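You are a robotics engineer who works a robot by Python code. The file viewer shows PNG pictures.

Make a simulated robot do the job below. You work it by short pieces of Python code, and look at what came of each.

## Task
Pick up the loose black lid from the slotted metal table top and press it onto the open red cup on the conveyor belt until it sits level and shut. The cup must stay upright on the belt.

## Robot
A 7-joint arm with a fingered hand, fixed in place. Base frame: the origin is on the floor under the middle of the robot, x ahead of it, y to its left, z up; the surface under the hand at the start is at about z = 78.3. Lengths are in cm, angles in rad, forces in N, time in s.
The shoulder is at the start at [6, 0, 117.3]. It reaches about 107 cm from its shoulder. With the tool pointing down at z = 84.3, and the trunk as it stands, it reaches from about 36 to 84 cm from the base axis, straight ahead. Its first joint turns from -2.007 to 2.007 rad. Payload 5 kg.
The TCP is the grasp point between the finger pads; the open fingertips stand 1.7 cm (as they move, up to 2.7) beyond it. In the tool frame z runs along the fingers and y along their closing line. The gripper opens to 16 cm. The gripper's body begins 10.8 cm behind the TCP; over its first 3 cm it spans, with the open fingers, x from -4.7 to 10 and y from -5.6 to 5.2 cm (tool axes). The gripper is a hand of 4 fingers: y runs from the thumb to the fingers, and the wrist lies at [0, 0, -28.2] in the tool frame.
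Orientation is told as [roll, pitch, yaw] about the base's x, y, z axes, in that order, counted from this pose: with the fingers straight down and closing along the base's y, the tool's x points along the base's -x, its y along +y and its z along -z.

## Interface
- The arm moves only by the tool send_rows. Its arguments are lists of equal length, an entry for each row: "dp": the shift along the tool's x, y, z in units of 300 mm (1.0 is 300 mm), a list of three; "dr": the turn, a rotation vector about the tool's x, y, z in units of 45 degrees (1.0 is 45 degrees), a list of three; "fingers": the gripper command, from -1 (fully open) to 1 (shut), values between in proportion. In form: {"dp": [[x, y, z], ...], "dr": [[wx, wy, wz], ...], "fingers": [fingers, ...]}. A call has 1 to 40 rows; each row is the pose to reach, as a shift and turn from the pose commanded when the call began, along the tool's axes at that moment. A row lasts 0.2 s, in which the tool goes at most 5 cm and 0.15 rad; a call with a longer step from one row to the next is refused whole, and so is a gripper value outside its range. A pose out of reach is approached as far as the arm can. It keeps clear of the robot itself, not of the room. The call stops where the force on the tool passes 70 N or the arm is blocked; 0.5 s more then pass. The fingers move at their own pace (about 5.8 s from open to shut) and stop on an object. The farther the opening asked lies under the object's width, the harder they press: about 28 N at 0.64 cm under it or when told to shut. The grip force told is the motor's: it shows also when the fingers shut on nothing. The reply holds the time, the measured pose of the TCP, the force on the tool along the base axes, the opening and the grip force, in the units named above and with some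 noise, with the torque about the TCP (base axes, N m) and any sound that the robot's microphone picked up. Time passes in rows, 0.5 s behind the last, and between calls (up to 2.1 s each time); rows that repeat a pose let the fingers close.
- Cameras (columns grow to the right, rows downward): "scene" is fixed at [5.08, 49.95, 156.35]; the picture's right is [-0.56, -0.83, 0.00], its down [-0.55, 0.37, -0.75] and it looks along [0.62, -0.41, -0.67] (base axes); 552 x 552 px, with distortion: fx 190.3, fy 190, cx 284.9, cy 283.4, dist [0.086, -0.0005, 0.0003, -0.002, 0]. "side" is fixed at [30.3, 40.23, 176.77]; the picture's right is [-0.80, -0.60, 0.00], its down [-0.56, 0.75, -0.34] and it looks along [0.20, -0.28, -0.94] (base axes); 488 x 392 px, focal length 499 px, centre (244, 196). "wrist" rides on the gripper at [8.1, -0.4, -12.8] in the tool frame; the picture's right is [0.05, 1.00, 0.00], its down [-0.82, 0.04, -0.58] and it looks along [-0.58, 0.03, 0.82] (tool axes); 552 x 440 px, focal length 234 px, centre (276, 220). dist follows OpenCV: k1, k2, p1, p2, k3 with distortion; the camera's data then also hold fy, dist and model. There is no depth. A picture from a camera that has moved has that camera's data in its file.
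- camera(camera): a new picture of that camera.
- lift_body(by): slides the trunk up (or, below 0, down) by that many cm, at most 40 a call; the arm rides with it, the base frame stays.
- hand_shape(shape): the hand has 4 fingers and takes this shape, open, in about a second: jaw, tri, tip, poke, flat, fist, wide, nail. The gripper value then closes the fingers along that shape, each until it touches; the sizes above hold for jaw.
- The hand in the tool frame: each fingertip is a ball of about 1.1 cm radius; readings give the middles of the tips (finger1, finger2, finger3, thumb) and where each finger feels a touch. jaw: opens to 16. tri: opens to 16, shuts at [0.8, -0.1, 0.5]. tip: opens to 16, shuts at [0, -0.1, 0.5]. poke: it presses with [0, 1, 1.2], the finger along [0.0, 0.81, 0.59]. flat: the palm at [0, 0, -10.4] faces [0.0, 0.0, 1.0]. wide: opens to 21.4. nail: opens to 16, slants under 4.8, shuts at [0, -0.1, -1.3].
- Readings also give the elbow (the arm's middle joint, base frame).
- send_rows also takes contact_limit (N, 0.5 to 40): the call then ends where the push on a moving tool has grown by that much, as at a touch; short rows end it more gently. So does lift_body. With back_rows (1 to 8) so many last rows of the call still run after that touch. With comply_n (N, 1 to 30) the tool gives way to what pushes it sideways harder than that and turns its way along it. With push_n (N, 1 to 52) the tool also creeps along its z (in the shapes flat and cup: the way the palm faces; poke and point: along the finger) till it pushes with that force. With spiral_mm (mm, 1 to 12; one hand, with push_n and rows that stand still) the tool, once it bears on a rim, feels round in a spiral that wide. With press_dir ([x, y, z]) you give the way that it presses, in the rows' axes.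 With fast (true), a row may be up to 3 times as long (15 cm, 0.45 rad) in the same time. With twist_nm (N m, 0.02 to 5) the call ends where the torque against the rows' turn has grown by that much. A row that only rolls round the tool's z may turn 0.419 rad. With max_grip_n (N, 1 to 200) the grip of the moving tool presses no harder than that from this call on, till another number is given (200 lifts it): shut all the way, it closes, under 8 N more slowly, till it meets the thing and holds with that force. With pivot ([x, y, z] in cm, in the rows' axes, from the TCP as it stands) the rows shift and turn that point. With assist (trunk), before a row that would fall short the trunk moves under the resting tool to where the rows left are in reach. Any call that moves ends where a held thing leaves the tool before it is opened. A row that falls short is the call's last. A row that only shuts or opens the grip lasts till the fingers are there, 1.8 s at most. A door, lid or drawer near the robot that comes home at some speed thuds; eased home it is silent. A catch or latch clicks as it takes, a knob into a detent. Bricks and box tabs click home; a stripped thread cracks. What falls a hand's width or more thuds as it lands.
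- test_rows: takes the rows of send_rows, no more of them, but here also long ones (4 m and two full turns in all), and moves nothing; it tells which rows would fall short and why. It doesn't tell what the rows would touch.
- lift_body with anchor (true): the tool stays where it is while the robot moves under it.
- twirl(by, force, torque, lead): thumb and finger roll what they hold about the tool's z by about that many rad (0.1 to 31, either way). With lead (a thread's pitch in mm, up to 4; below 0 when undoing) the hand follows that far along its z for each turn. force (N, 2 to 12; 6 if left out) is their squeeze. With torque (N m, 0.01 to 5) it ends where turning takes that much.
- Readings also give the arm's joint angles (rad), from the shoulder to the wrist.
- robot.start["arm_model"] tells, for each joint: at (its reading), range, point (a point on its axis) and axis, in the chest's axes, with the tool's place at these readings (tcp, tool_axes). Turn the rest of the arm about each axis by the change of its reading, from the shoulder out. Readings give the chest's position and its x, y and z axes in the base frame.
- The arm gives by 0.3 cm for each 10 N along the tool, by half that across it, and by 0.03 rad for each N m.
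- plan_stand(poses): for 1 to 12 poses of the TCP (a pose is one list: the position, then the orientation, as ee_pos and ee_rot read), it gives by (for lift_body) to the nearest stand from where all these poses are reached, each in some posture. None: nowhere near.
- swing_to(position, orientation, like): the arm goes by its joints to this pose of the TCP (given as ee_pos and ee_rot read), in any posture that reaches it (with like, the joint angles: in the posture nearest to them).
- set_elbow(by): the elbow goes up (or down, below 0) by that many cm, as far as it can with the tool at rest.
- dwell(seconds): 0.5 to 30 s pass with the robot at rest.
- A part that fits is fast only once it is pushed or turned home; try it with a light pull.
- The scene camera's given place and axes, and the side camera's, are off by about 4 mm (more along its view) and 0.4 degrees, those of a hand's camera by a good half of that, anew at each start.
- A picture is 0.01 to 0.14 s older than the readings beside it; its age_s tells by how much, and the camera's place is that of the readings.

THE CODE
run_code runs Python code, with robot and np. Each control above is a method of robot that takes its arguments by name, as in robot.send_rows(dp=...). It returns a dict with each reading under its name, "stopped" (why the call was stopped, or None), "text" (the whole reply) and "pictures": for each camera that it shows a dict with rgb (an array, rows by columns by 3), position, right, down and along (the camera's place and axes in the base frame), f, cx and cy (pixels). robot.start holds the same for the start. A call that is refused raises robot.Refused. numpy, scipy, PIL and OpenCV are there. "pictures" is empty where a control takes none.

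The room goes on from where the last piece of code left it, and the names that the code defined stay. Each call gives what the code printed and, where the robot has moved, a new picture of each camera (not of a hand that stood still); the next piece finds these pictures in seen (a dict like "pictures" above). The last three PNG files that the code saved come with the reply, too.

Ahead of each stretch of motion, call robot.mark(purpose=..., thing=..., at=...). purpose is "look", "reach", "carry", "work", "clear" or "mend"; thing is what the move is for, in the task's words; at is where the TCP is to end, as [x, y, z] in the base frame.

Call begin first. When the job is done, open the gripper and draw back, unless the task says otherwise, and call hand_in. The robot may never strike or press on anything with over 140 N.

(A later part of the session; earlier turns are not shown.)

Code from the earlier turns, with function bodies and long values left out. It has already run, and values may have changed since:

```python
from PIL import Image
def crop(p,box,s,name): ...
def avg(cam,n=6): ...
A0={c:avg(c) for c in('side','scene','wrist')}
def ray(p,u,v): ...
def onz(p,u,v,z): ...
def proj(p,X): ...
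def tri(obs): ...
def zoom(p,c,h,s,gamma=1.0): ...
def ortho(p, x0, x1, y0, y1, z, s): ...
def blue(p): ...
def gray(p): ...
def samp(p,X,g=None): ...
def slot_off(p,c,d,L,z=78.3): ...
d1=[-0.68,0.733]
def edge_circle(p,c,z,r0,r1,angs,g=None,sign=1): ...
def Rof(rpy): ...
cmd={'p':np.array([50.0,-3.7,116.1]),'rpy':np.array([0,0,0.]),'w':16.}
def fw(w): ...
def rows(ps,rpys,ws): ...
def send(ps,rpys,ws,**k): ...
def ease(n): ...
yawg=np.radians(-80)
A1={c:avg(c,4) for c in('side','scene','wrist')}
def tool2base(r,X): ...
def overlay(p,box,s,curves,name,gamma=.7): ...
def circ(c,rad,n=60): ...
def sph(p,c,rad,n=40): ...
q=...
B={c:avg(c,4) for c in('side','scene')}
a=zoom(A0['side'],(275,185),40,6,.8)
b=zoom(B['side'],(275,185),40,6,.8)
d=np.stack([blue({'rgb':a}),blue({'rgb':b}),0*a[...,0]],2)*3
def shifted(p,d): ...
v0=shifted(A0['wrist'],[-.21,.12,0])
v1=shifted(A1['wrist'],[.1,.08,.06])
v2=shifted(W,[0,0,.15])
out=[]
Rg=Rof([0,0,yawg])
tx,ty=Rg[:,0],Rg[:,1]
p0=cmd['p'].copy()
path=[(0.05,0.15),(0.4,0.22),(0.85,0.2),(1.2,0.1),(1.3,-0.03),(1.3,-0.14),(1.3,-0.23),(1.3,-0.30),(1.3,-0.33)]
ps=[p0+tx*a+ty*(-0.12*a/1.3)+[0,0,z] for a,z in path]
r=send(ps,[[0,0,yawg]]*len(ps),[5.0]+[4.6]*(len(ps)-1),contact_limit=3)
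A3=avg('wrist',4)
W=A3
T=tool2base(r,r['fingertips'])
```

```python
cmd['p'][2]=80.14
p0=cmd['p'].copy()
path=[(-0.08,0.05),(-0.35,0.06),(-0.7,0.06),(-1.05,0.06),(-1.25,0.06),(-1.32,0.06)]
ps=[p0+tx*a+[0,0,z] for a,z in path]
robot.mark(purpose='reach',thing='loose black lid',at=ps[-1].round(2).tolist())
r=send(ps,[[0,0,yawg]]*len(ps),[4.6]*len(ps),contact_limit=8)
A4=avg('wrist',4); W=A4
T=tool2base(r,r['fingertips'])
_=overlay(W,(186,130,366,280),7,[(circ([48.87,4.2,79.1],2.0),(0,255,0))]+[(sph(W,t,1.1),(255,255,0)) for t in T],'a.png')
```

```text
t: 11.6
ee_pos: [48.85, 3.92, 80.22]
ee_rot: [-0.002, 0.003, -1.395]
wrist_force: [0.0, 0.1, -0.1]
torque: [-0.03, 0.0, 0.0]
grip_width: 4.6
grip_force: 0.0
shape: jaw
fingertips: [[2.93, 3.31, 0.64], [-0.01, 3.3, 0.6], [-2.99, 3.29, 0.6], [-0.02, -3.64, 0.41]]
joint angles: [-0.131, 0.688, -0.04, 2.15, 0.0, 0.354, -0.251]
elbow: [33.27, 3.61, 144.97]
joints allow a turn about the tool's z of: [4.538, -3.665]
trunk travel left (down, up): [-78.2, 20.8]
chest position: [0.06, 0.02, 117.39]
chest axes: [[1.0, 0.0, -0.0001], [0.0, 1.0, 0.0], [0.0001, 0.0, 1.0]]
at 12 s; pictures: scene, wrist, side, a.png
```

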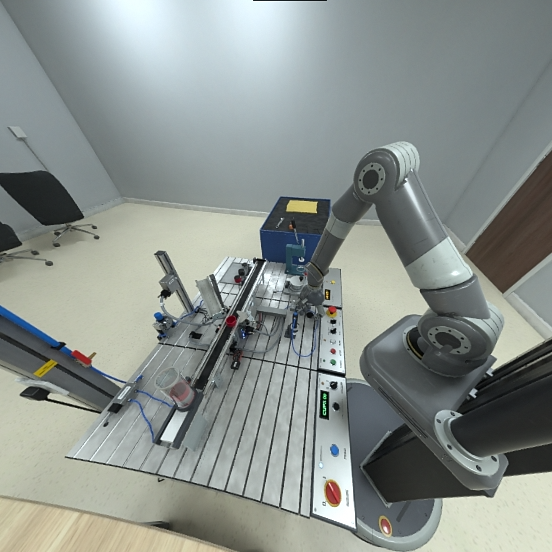

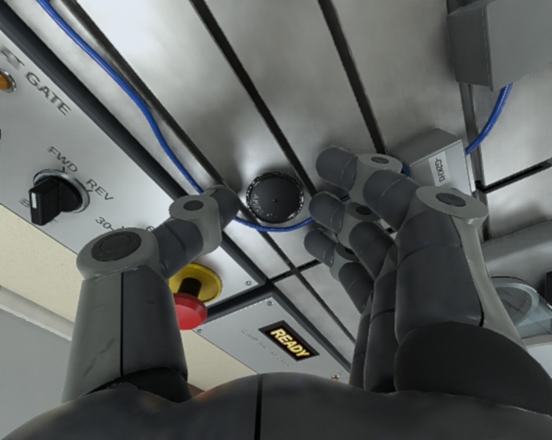

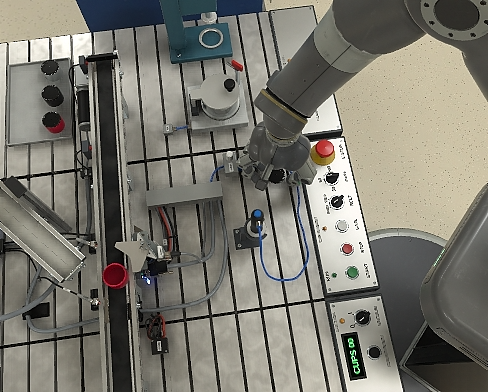

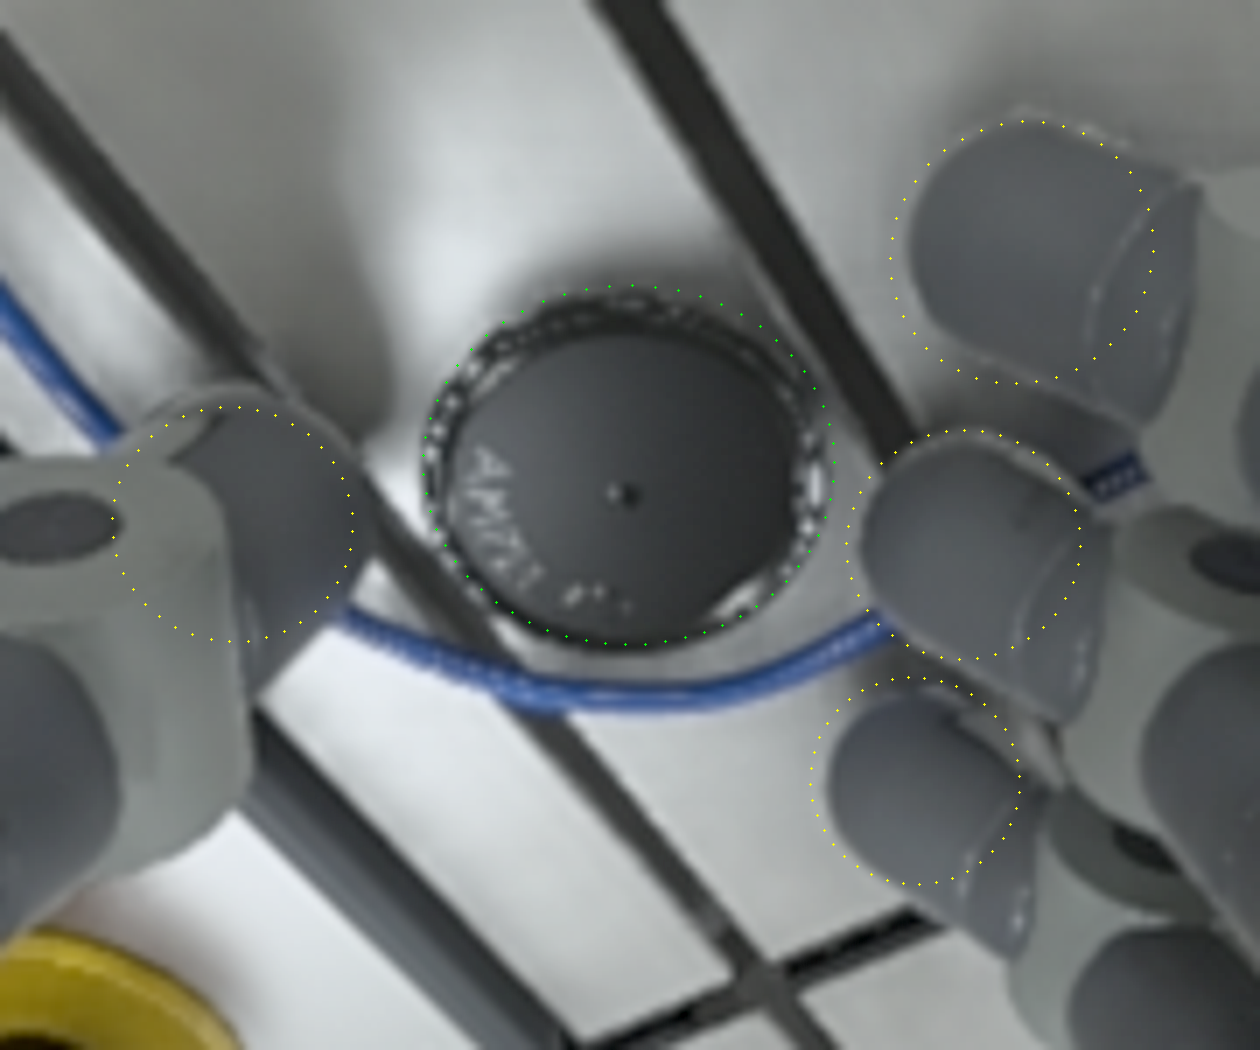

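```python
p0=cmd['p'].copy()
robot.mark(purpose='reach',thing='loose black lid',at=p0.round(2).tolist())
n=4
r=send([p0]*n,[[0,0,yawg]]*n,[3.3]*n,max_grip_n=9)
A5=avg('wrist',4); W=A5
T=tool2base(r,r['fingertips'])
_=overlay(W,(186,130,366,280),7,[],'a.png')
```

```text
t: 13.3
ee_pos: [48.97, 4.19, 80.2]
ee_rot: [-0.002, 0.001, -1.395]
wrist_force: [-0.7, 0.1, 3.3]
mean force: [-0.06, 0.0, 1.36]
torque: [-0.01, 0.02, -0.01]
grip_width: 3.29
grip_force: 4.7
shape: jaw
fingertips: [[3.02, 2.65, 0.59], [0.09, 2.8, 0.62], [-3.01, 2.56, 0.58], [-0.04, -2.8, 0.43]]
touch: [-, [0.05, 2.12, 1.12], -, [0.1, -1.99, 1.09]]
joint angles: [-0.133, 0.688, -0.042, 2.15, 0.0, 0.358, -0.251]
elbow: [33.27, 3.61, 144.97]
joints allow a turn about the tool's z of: [4.538, -3.665]
trunk travel left (down, up): [-78.2, 20.8]
chest position: [0.04, 0.02, 117.39]
chest axes: [[1.0, 0.0, 0.0001], [0.0, 1.0, -0.0001], [-0.0001, 0.0001, 1.0]]
at 13 s; pictures: scene, wrist, side, a.png
```

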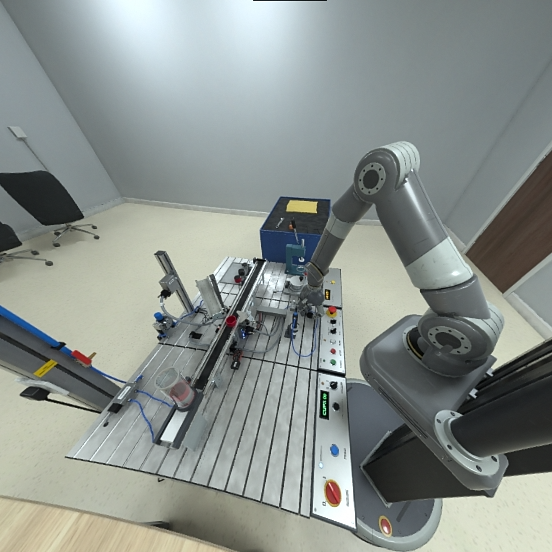

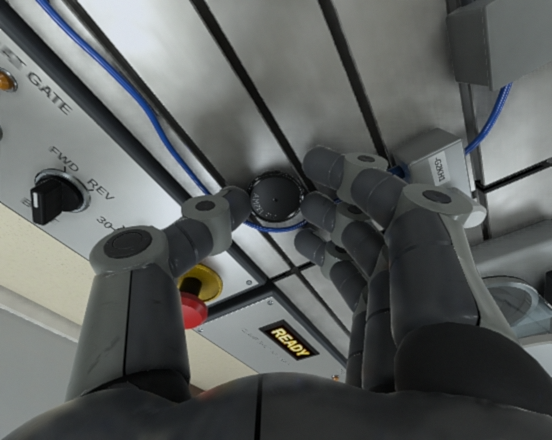

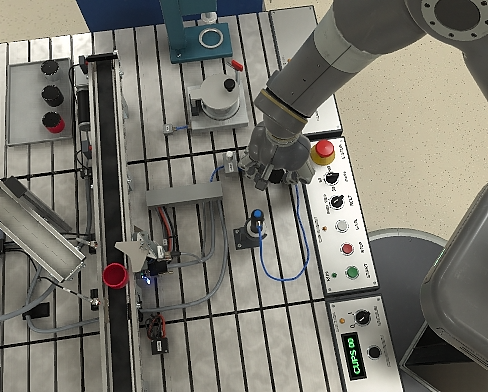

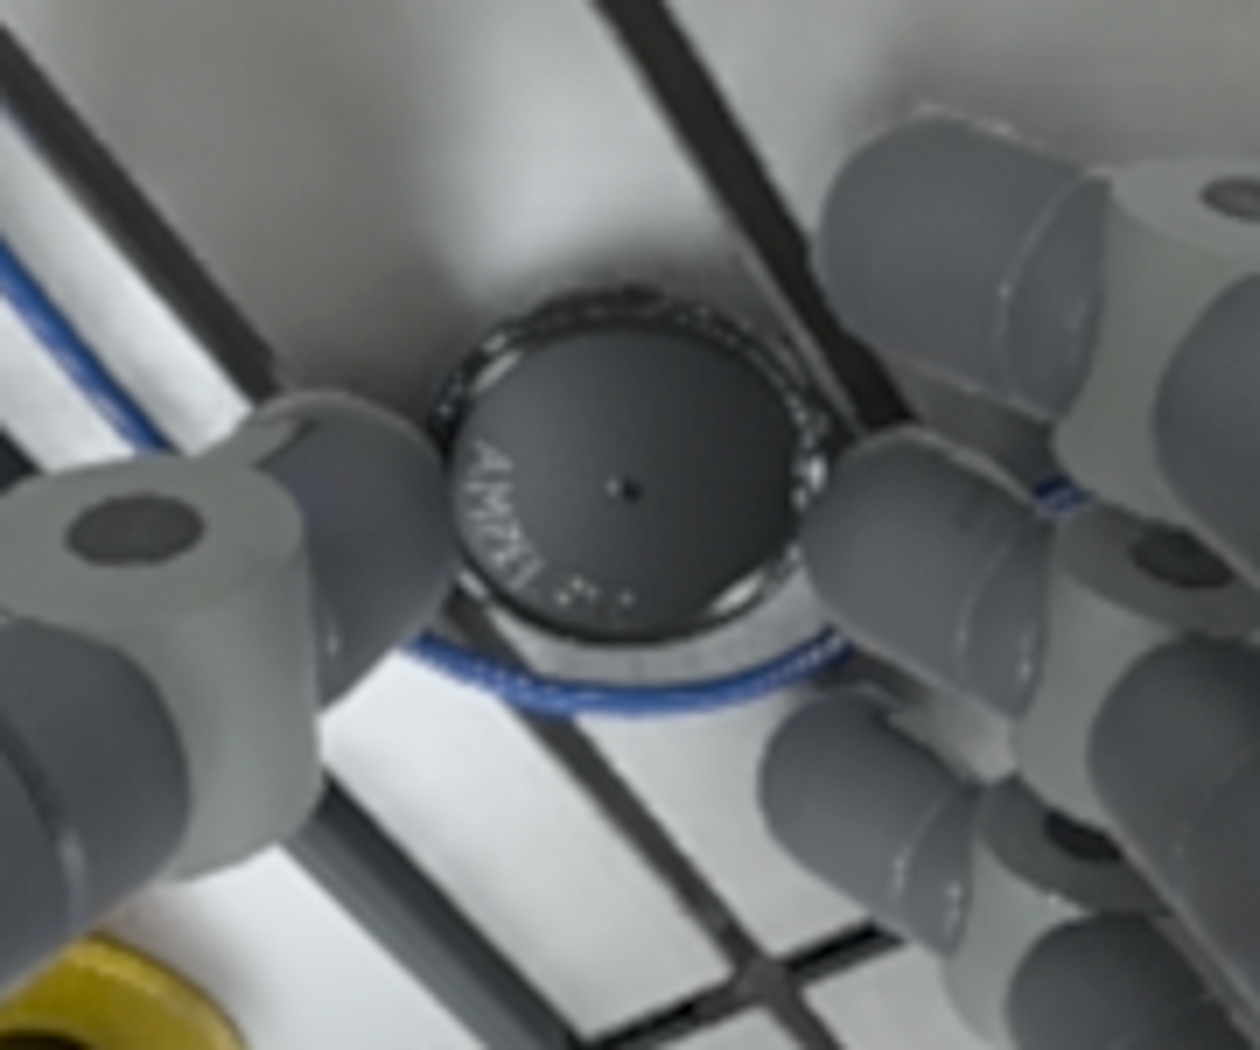

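```python
p0=cmd['p'].copy()
robot.mark(purpose='carry',thing='black lid',at=[57.8,40.5,94.0])
zs=[0.1,0.3,0.6,1.0,1.4,1.7]
r=send([p0+[0,0,z] for z in zs],[[0,0,yawg]]*len(zs),[3.3]*len(zs))
A6=avg('wrist',4); W=A6
_=overlay(W,(186,130,366,280),7,[],'a.png')
```

```text
t: 14.5
ee_pos: [48.89, 4.07, 81.36]
ee_rot: [-0.002, 0.001, -1.395]
wrist_force: [0.0, 0.3, 0.3]
torque: [-0.01, -0.01, 0.01]
grip_width: 3.34
grip_force: 0.1
shape: jaw
fingertips: [[3.02, 2.68, 0.59], [0.02, 2.75, 0.6], [-2.94, 2.77, 0.63], [0.03, -2.86, 0.4]]
joint angles: [-0.136, 0.661, -0.045, 2.154, -0.009, 0.382, -0.255]
elbow: [32.24, 3.38, 145.32]
joints allow a turn about the tool's z of: [4.538, -3.665]
trunk travel left (down, up): [-78.2, 20.8]
chest position: [0.04, 0.01, 117.39]
chest axes: [[1.0, 0.0, 0.0001], [0.0, 1.0, 0.0], [-0.0001, 0.0, 1.0]]
stopped in row 5: the held thing left the tool; the commanded pose is now the measured one
at 15 s; pictures: scene, wrist, side, a.png
```

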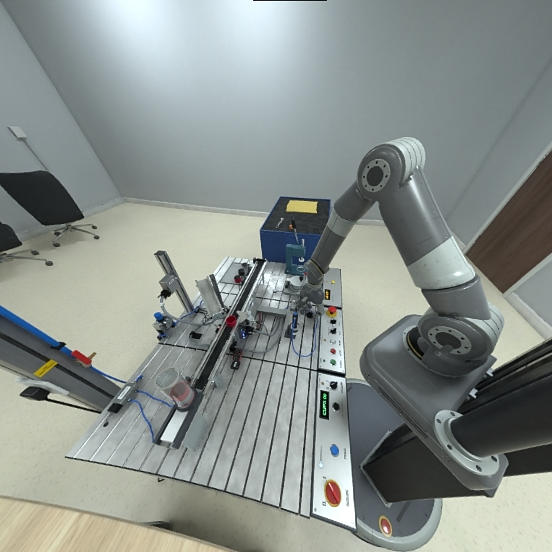

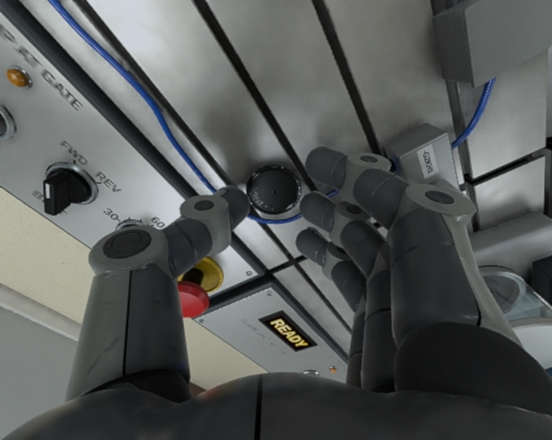

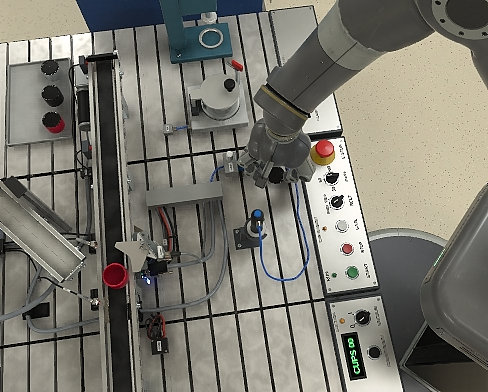

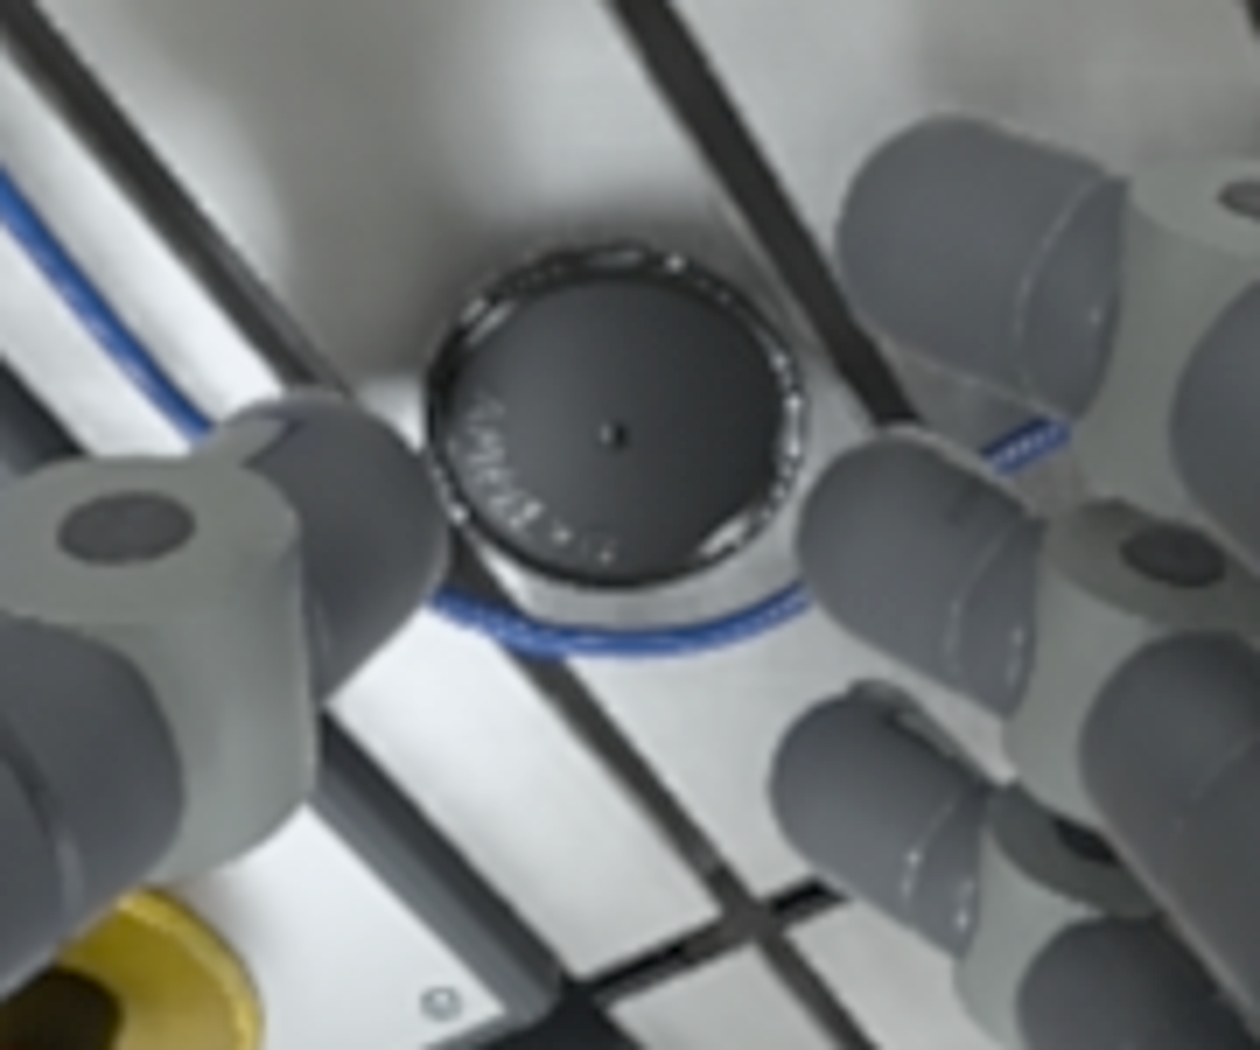

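```python
cmd['p']=np.array([48.93,4.09,81.36]); p0=cmd['p'].copy()
robot.mark(purpose='mend',thing='black lid',at=[48.93,4.09,86.8])
s=ease(6)
r=send([p0+[0,0,5.44*a] for a in s],[[0,0,yawg]]*6,[3.3,4,6,8,10,12])
r=robot.hand_shape(shape='nail'); print(r['text'])
```

```text
t: 16.2
ee_pos: [49.12, 4.18, 86.68]
ee_rot: [-0.002, 0.001, -1.395]
wrist_force: [-0.7, 0.2, 0.6]
torque: [-0.01, -0.03, 0.0]
grip_width: 10.91
grip_force: 0.0
shape: jaw
fingertips: [[2.94, 6.92, 0.72], [0.01, 6.8, 0.75], [-3.0, 6.88, 0.76], [-0.06, -6.9, 0.51]]
joint angles: [-0.152, 0.529, -0.063, 2.173, -0.056, 0.513, -0.276]
elbow: [28.69, 2.97, 148.92]
joints allow a turn about the tool's z of: [4.887, -3.491]
trunk travel left (down, up): [-78.2, 20.8]
chest position: [0.07, 0.02, 117.39]
chest axes: [[1.0, 0.0, -0.0002], [0.0, 1.0, -0.0001], [0.0002, 0.0001, 1.0]]
t: 17.2
ee_pos: [49.12, 4.18, 86.67]
ee_rot: [-0.002, 0.001, -1.395]
wrist_force: [0.5, -0.1, -0.8]
torque: [-0.02, 0.01, 0.03]
grip_width: 15.94
grip_force: 0.1
shape: nail
fingertips: [[3.01, 11.93, -1.1], [0.03, 9.08, 0.57], [-2.94, 12.08, -1.15], [0.03, -9.23, 0.43]]
joint angles: [-0.152, 0.531, -0.063, 2.173, -0.056, 0.513, -0.276]
elbow: [28.69, 2.97, 148.92]
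trunk travel left (down, up): [-78.2, 20.8]
chest position: [0.06, 0.02, 117.39]
chest axes: [[1.0, 0.0, -0.0001], [0.0, 1.0, -0.0001], [0.0001, 0.0001, 1.0]]
at 17 s; pictures: scene, wrist, side
```

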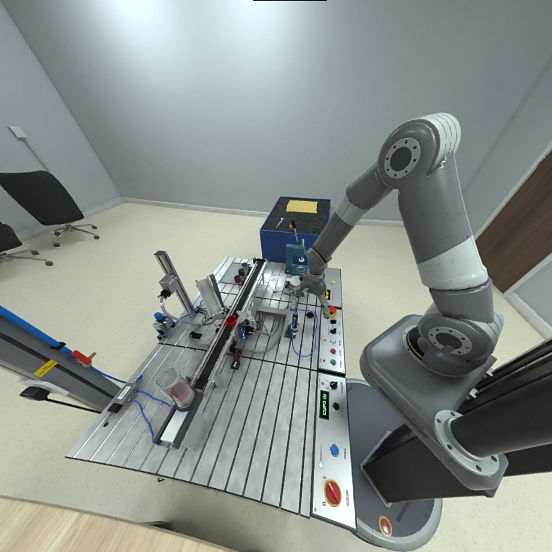

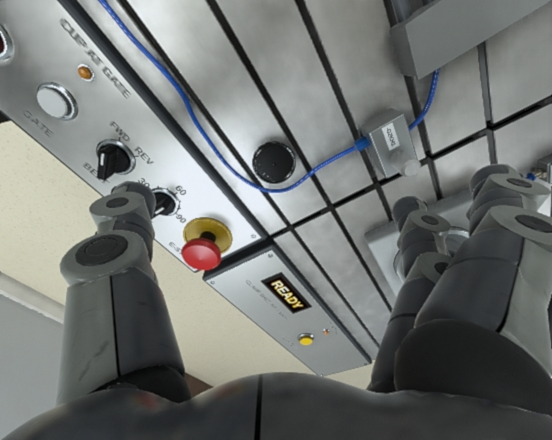

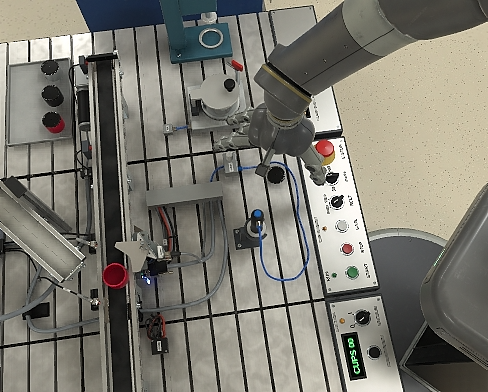

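```python
A7=avg('wrist',4); r7=r
cmd['w']=16.; p0=cmd['p'].copy()
robot.mark(purpose='mend',thing='black lid',at=p0.round(2).tolist())
n=3
r=send([p0]*n,[[0,0,yawg]]*n,[11.2,6.4,4.7])
A8=avg('wrist',4)
Image.fromarray(np.hstack([ortho(p,40,66,-6,16,78.3,32) for p in(A7,A8)])).save('b.png')
crop(A8,(100,100,552,340),3,'a.png')
```

```text
t: 21.1
ee_pos: [49.12, 4.18, 86.67]
ee_rot: [-0.002, 0.001, -1.395]
wrist_force: [-0.2, 0.3, 0.1]
mean force: [-0.09, -0.01, -0.02]
torque: [-0.01, 0.04, 0.03]
grip_width: 4.8
grip_force: 0.2
shape: nail
fingertips: [[3.03, 11.85, -0.99], [0.04, 3.34, -1.24], [-3.0, 12.14, -1.17], [-0.06, -3.64, -1.27]]
joint angles: [-0.152, 0.531, -0.063, 2.173, -0.056, 0.513, -0.276]
elbow: [28.69, 2.97, 148.92]
joints allow a turn about the tool's z of: [4.887, -3.491]
trunk travel left (down, up): [-78.2, 20.8]
chest position: [0.06, 0.02, 117.39]
chest axes: [[1.0, 0.0, -0.0001], [0.0, 1.0, -0.0001], [0.0001, 0.0001, 1.0]]
at 21 s; pictures: scene, wrist, side, b.png, a.png
```

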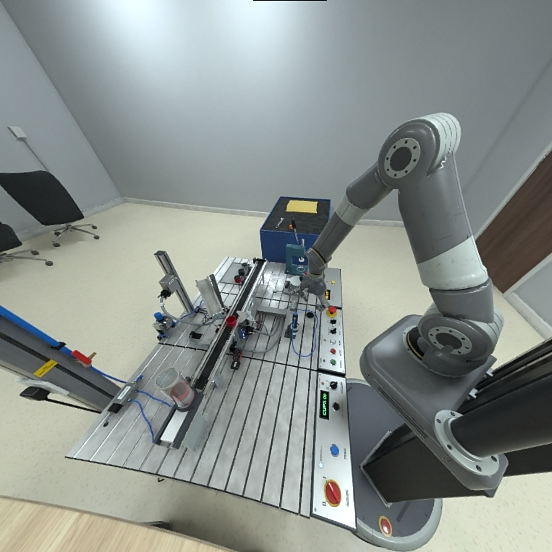

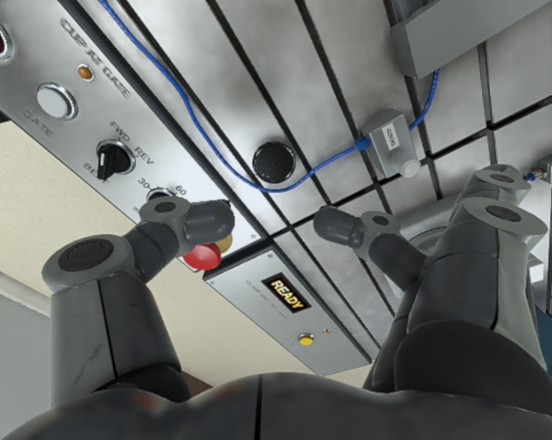

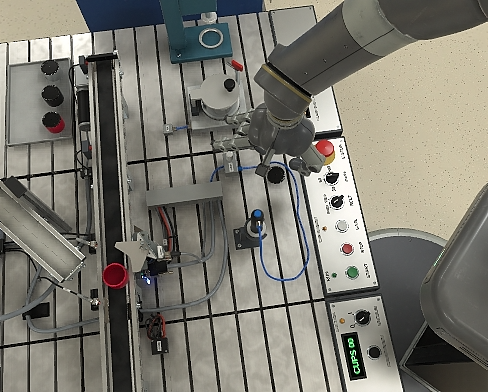

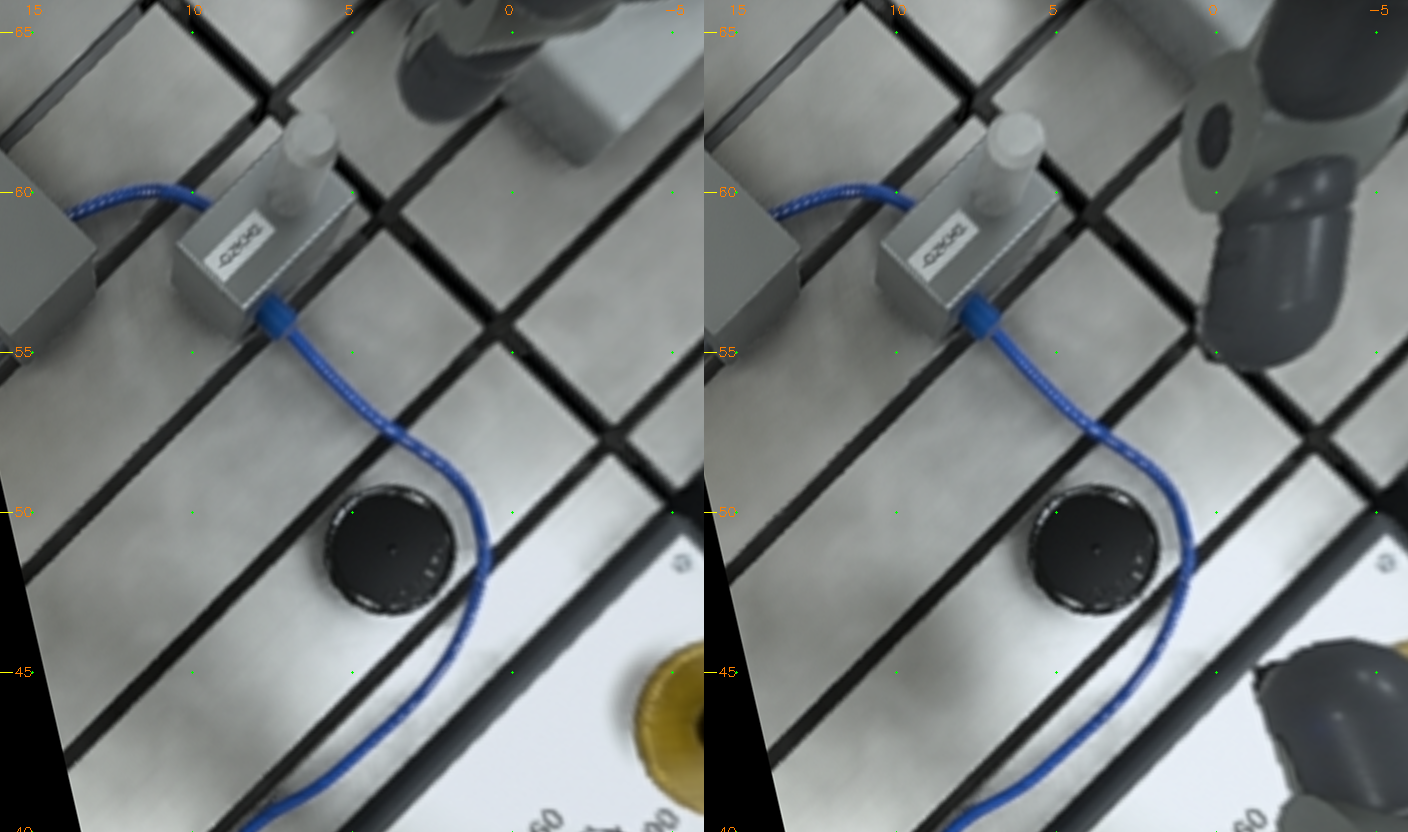

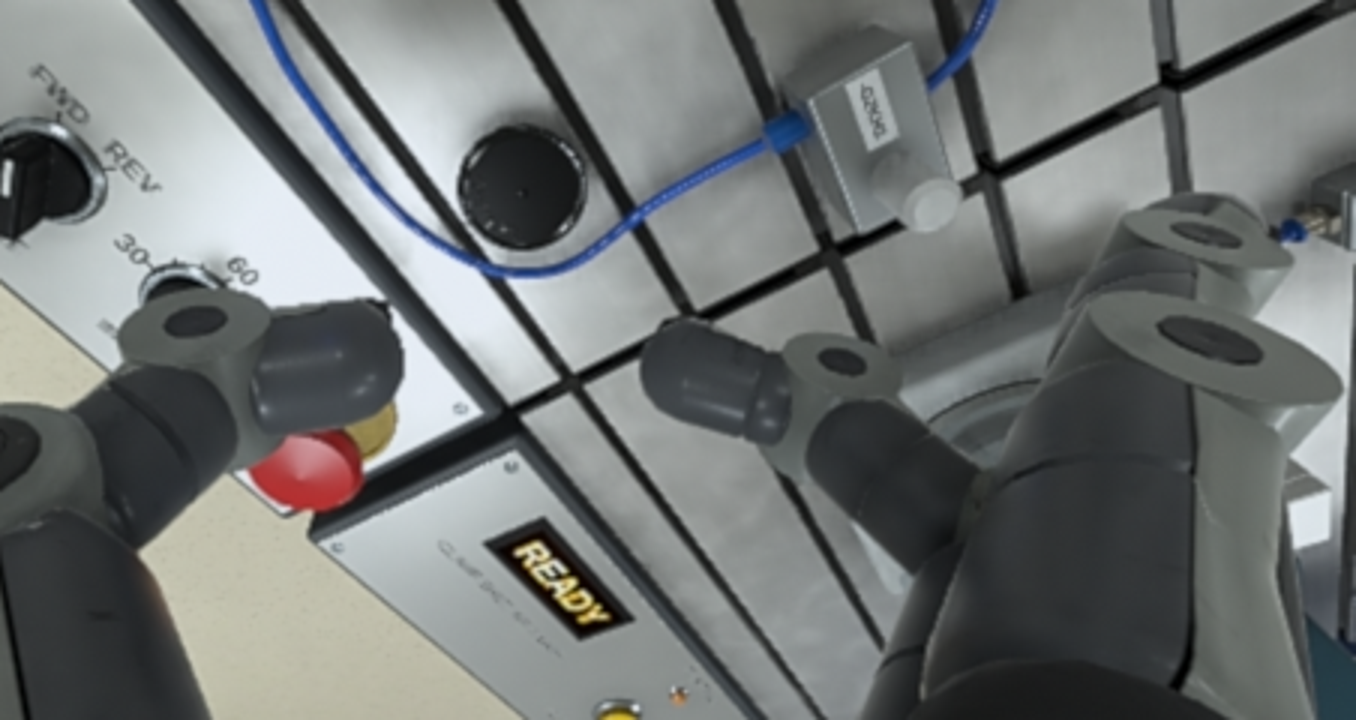

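```python
A8=avg('wrist',16)
def zoom2(p,box,s,lo=0,hi=160):
    im=np.array(Image.fromarray(p['rgb']).crop(box).resize(((box[2]-box[0])*s,(box[3]-box[1])*s),Image.LANCZOS)).astype(float)
    return (255*np.clip((im-lo)/(hi-lo),0,1)**.8).astype(np.uint8)
Image.fromarray(np.vstack([np.hstack([zoom2(p,(180,180,250,250),10),zoom2(p,(295,180,365,250),10)]) for p in (A8,A1['wrist'])])).save('a.png')
Image.fromarray(np.hstack([zoom2(A3,(240,182,310,245),11,0,130),zoom2(A4,(240,165,310,228),11,0,130)])).save('b.png')
Bs=avg('side',10); Bc=avg('scene',10)
Image.fromarray(np.hstack([zoom2(Bs,(205,105,325,195),7,0,220),zoom2(Bc,(290,270,335,315),14,0,220)])).save('c.png')
```

```text
at 21 s; pictures: a.png, b.png, c.png
```

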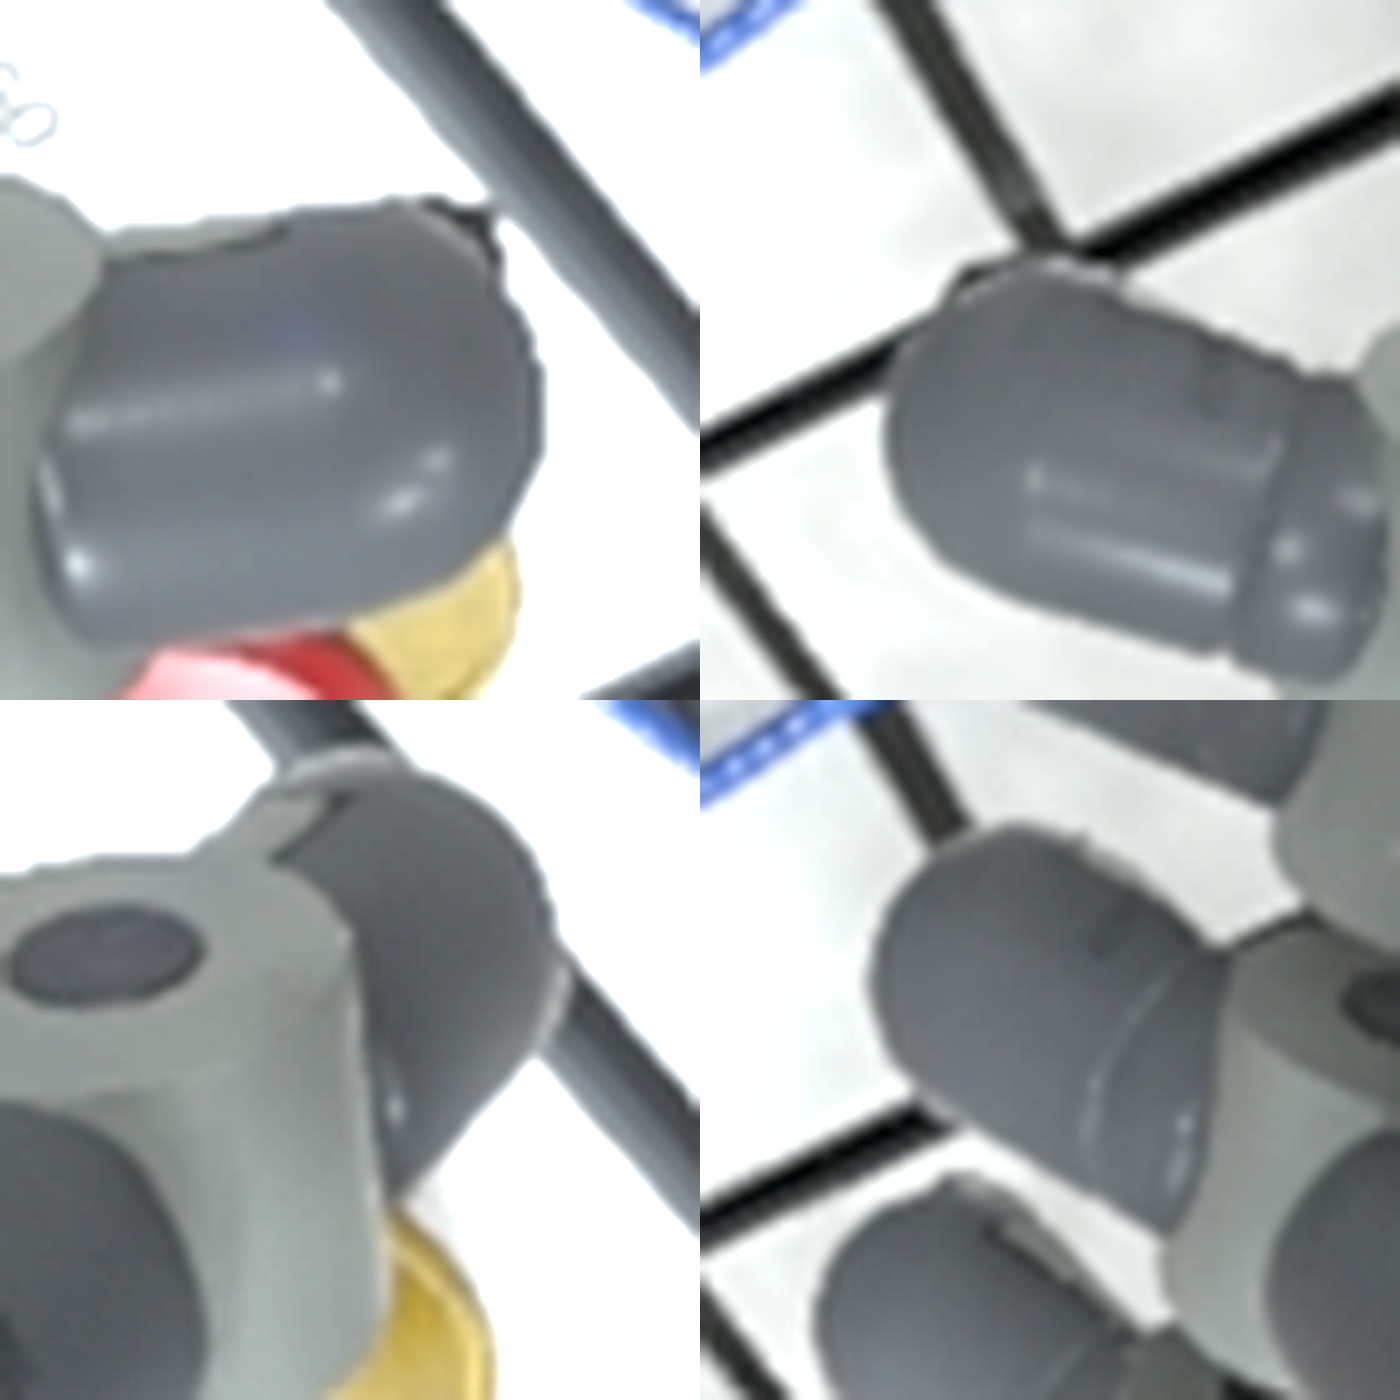

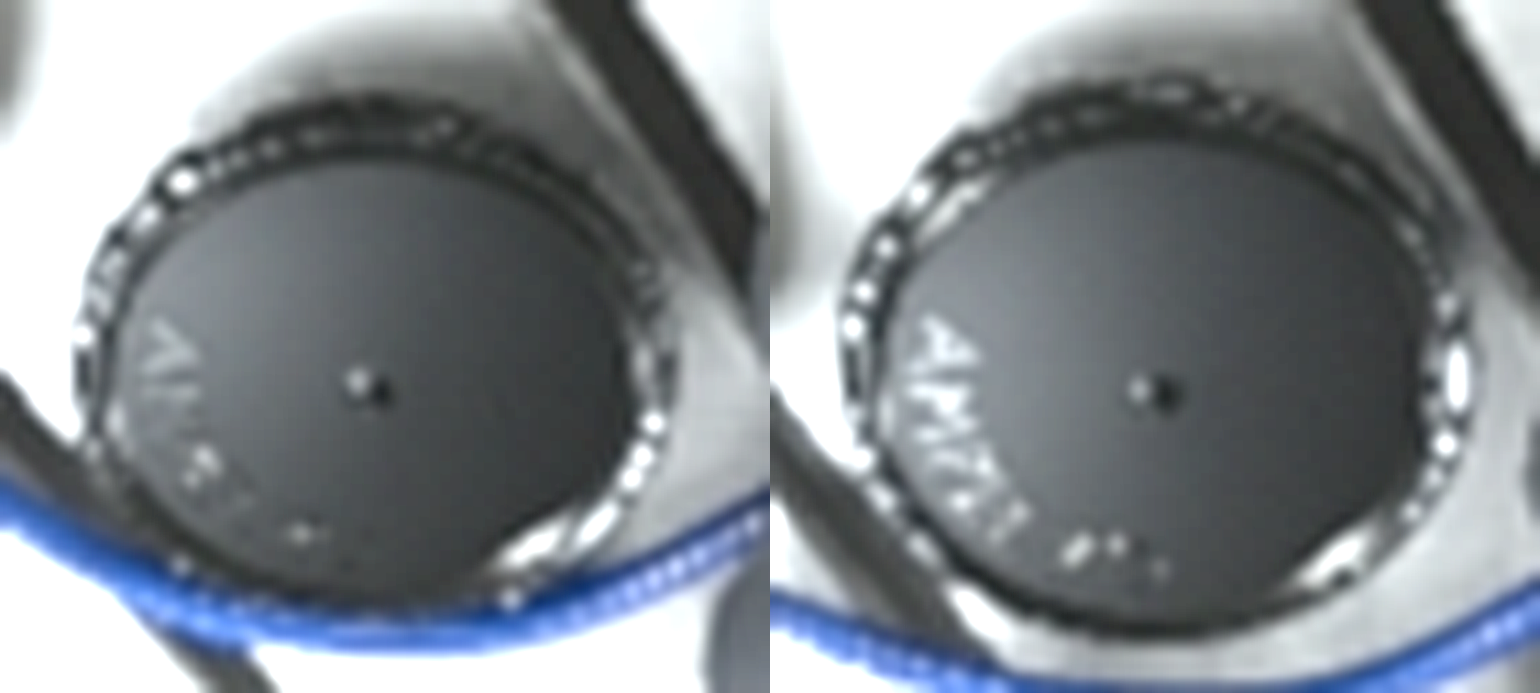

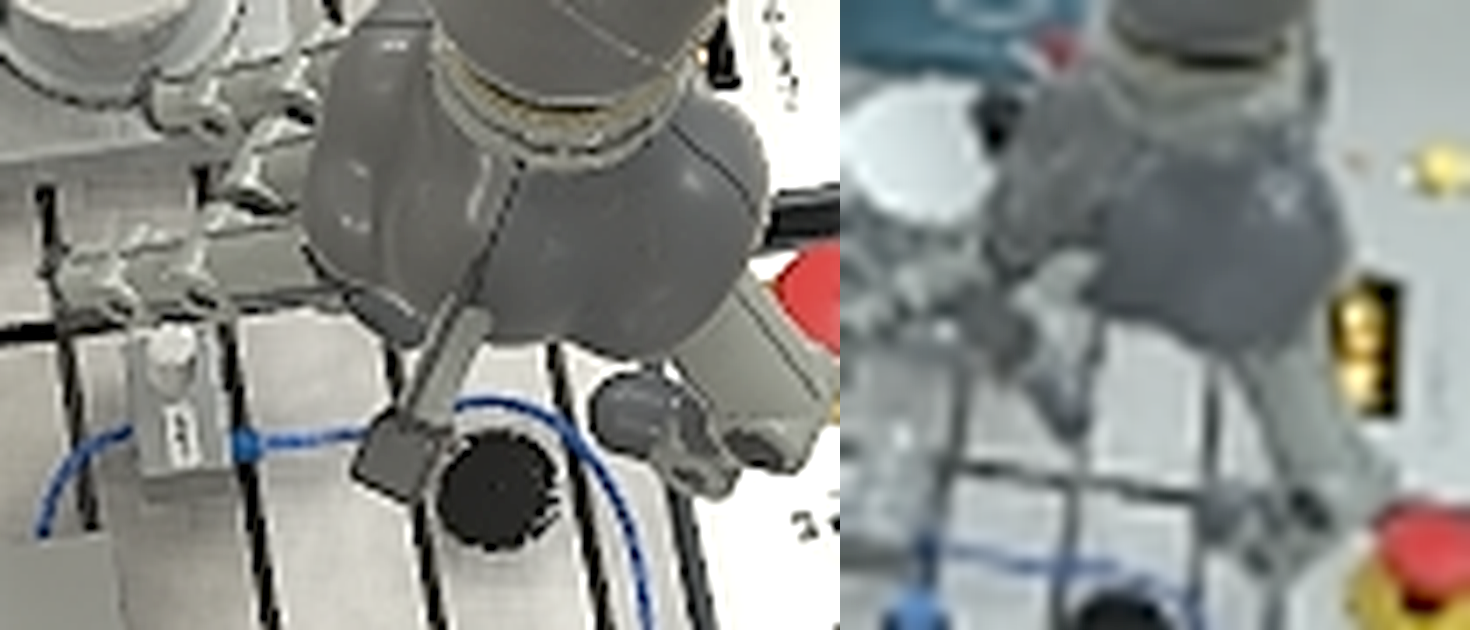

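```python
L=np.array([48.9,4.15]); yaw2=np.radians(-115); R2=Rof([0,0,yaw2]); tx,ty=R2[:,0],R2[:,1]
f2=L+3.4*np.array([np.cos(np.radians(18)),np.sin(np.radians(18))])
g=np.array([*(f2-3.34*ty[:2]),79.5]); print(g)
p0=cmd['p'].copy(); n=12; s=ease(n); s2=np.concatenate([ease(7),np.ones(n-7)]); sz=s**1.6
ps=[p0+(g-p0)*np.array([b,b,a]) for a,b in zip(sz,s2)]; rp=[[0,0,yawg+(yaw2-yawg)*b] for b in s2]
for p,q in zip(ps,rp): print((p+Rof(q)@[3,12,0]).round(1),end=' ')
robot.mark(purpose='mend',thing='black lid',at=[49.0,4.1,78.4])
r=send(ps,rp,[4.7]*n)
A9=avg('wrist',6)
Image.fromarray(ortho(A9,40,66,-8,16,78.3,36)).save('b.png')
```

```text
[49.10652415  6.61220278 79.5       ]
[60.4  8.9 86.8] [60.8  8.2 86.7] [61.2  7.3 86.4] [61.4  6.2 86. ] [61.4  5.2 85.3] [61.3  4.5 84.4] [61.3  4.3 83.4] [61.3  4.3 82.3] [61.3  4.3 81.2] [61.3  4.3 80.3] [61.3  4.3 79.7] [61.3  4.3 79.5] t: 23.8
ee_pos: [49.11, 6.57, 79.47]
ee_rot: [0.001, -0.006, -2.006]
wrist_force: [-0.2, -0.6, -0.6]
torque: [-0.03, -0.03, -0.01]
grip_width: 4.76
grip_force: 0.1
shape: nail
fingertips: [[2.9, 12.43, -1.52], [0.04, 3.34, -1.24], [-3.0, 12.14, -1.17], [0.03, -3.6, -1.35]]
joint angles: [-0.288, 0.719, -0.147, 2.129, 0.213, 0.363, 0.229]
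elbow: [33.26, 7.52, 143.78]
joints allow a turn about the tool's z of: [3.84, -4.363]
trunk travel left (down, up): [-78.2, 20.8]
chest position: [0.06, 0.02, 117.39]
chest axes: [[1.0, 0.0, -0.0001], [0.0, 1.0, -0.0001], [0.0001, 0.0001, 1.0]]
at 24 s; pictures: scene, wrist, side, b.png
```

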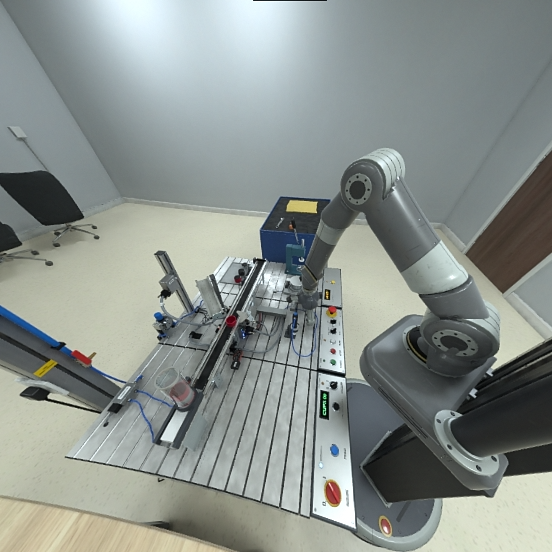

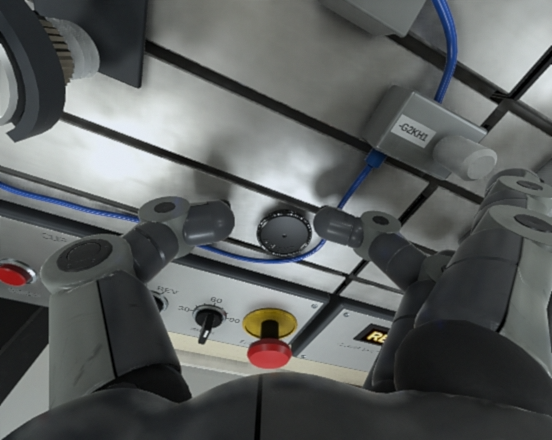

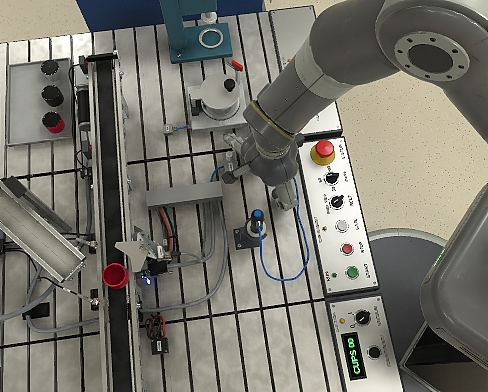

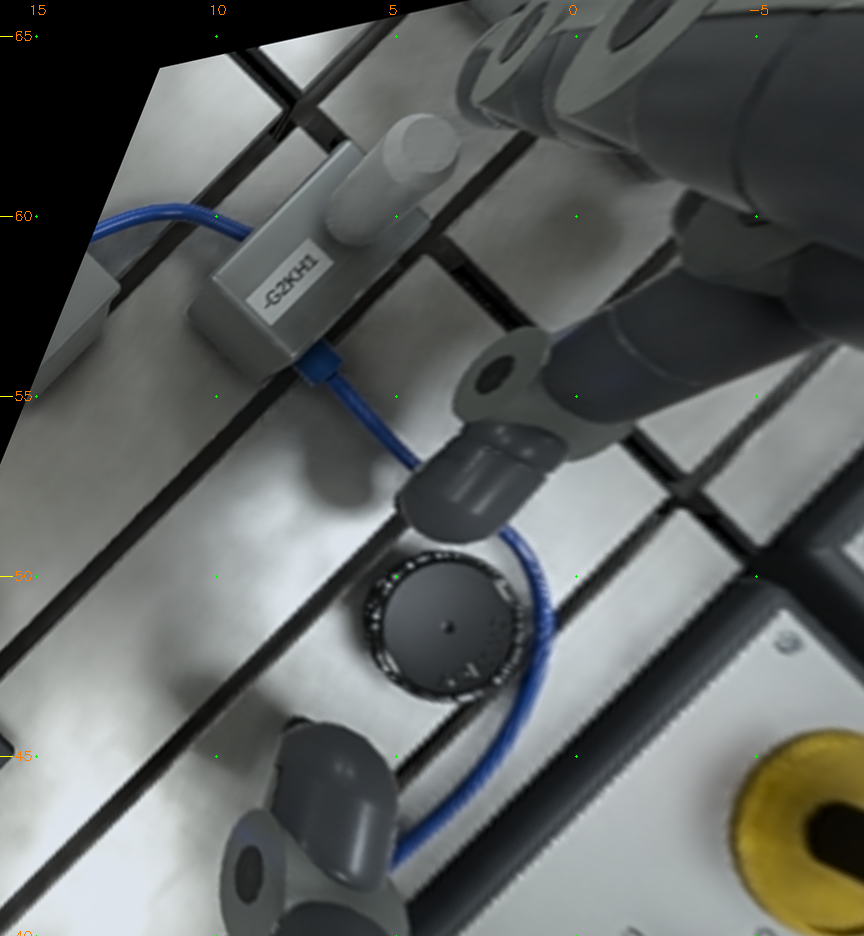

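```python
p0=cmd['p'].copy()
zs=[79.3,79.0,78.8,78.65,78.55,78.45,78.37,78.3,78.22,78.15,78.08]
robot.mark(purpose='mend',thing='black lid',at=[48.82,4.02,78.35])
r=send([[p0[0],p0[1],z] for z in zs],[[0,0,yaw2]]*len(zs),[4.7]*len(zs),contact_limit=2.5)
A10=avg('wrist',6)
crop(A10,(130,130,552,320),3,'a.png')
```

```text
t: 26.4
ee_pos: [49.24, 6.72, 78.18]
ee_rot: [0.003, -0.004, -2.006]
wrist_force: [-0.9, -0.4, 0.8]
torque: [-0.01, -0.04, -0.02]
grip_width: 4.83
grip_force: 0.1
shape: nail
fingertips: [[2.9, 12.43, -1.52], [0.04, 3.34, -1.24], [-3.0, 12.14, -1.17], [0.03, -3.6, -1.35]]
joint angles: [-0.276, 0.749, -0.134, 2.119, 0.225, 0.337, 0.229]
elbow: [34.06, 7.44, 142.49]
joints allow a turn about the tool's z of: [3.84, -4.363]
trunk travel left (down, up): [-78.2, 20.8]
chest position: [0.05, 0.02, 117.39]
chest axes: [[1.0, 0.0, 0.0], [0.0, 1.0, -0.0001], [0.0, 0.0001, 1.0]]
stopped in row 10: the force on the tool changed by as much as was asked; the commanded pose now lies on the row's line, as far along as the tool got
at 26 s; pictures: scene, wrist, side, a.png
```

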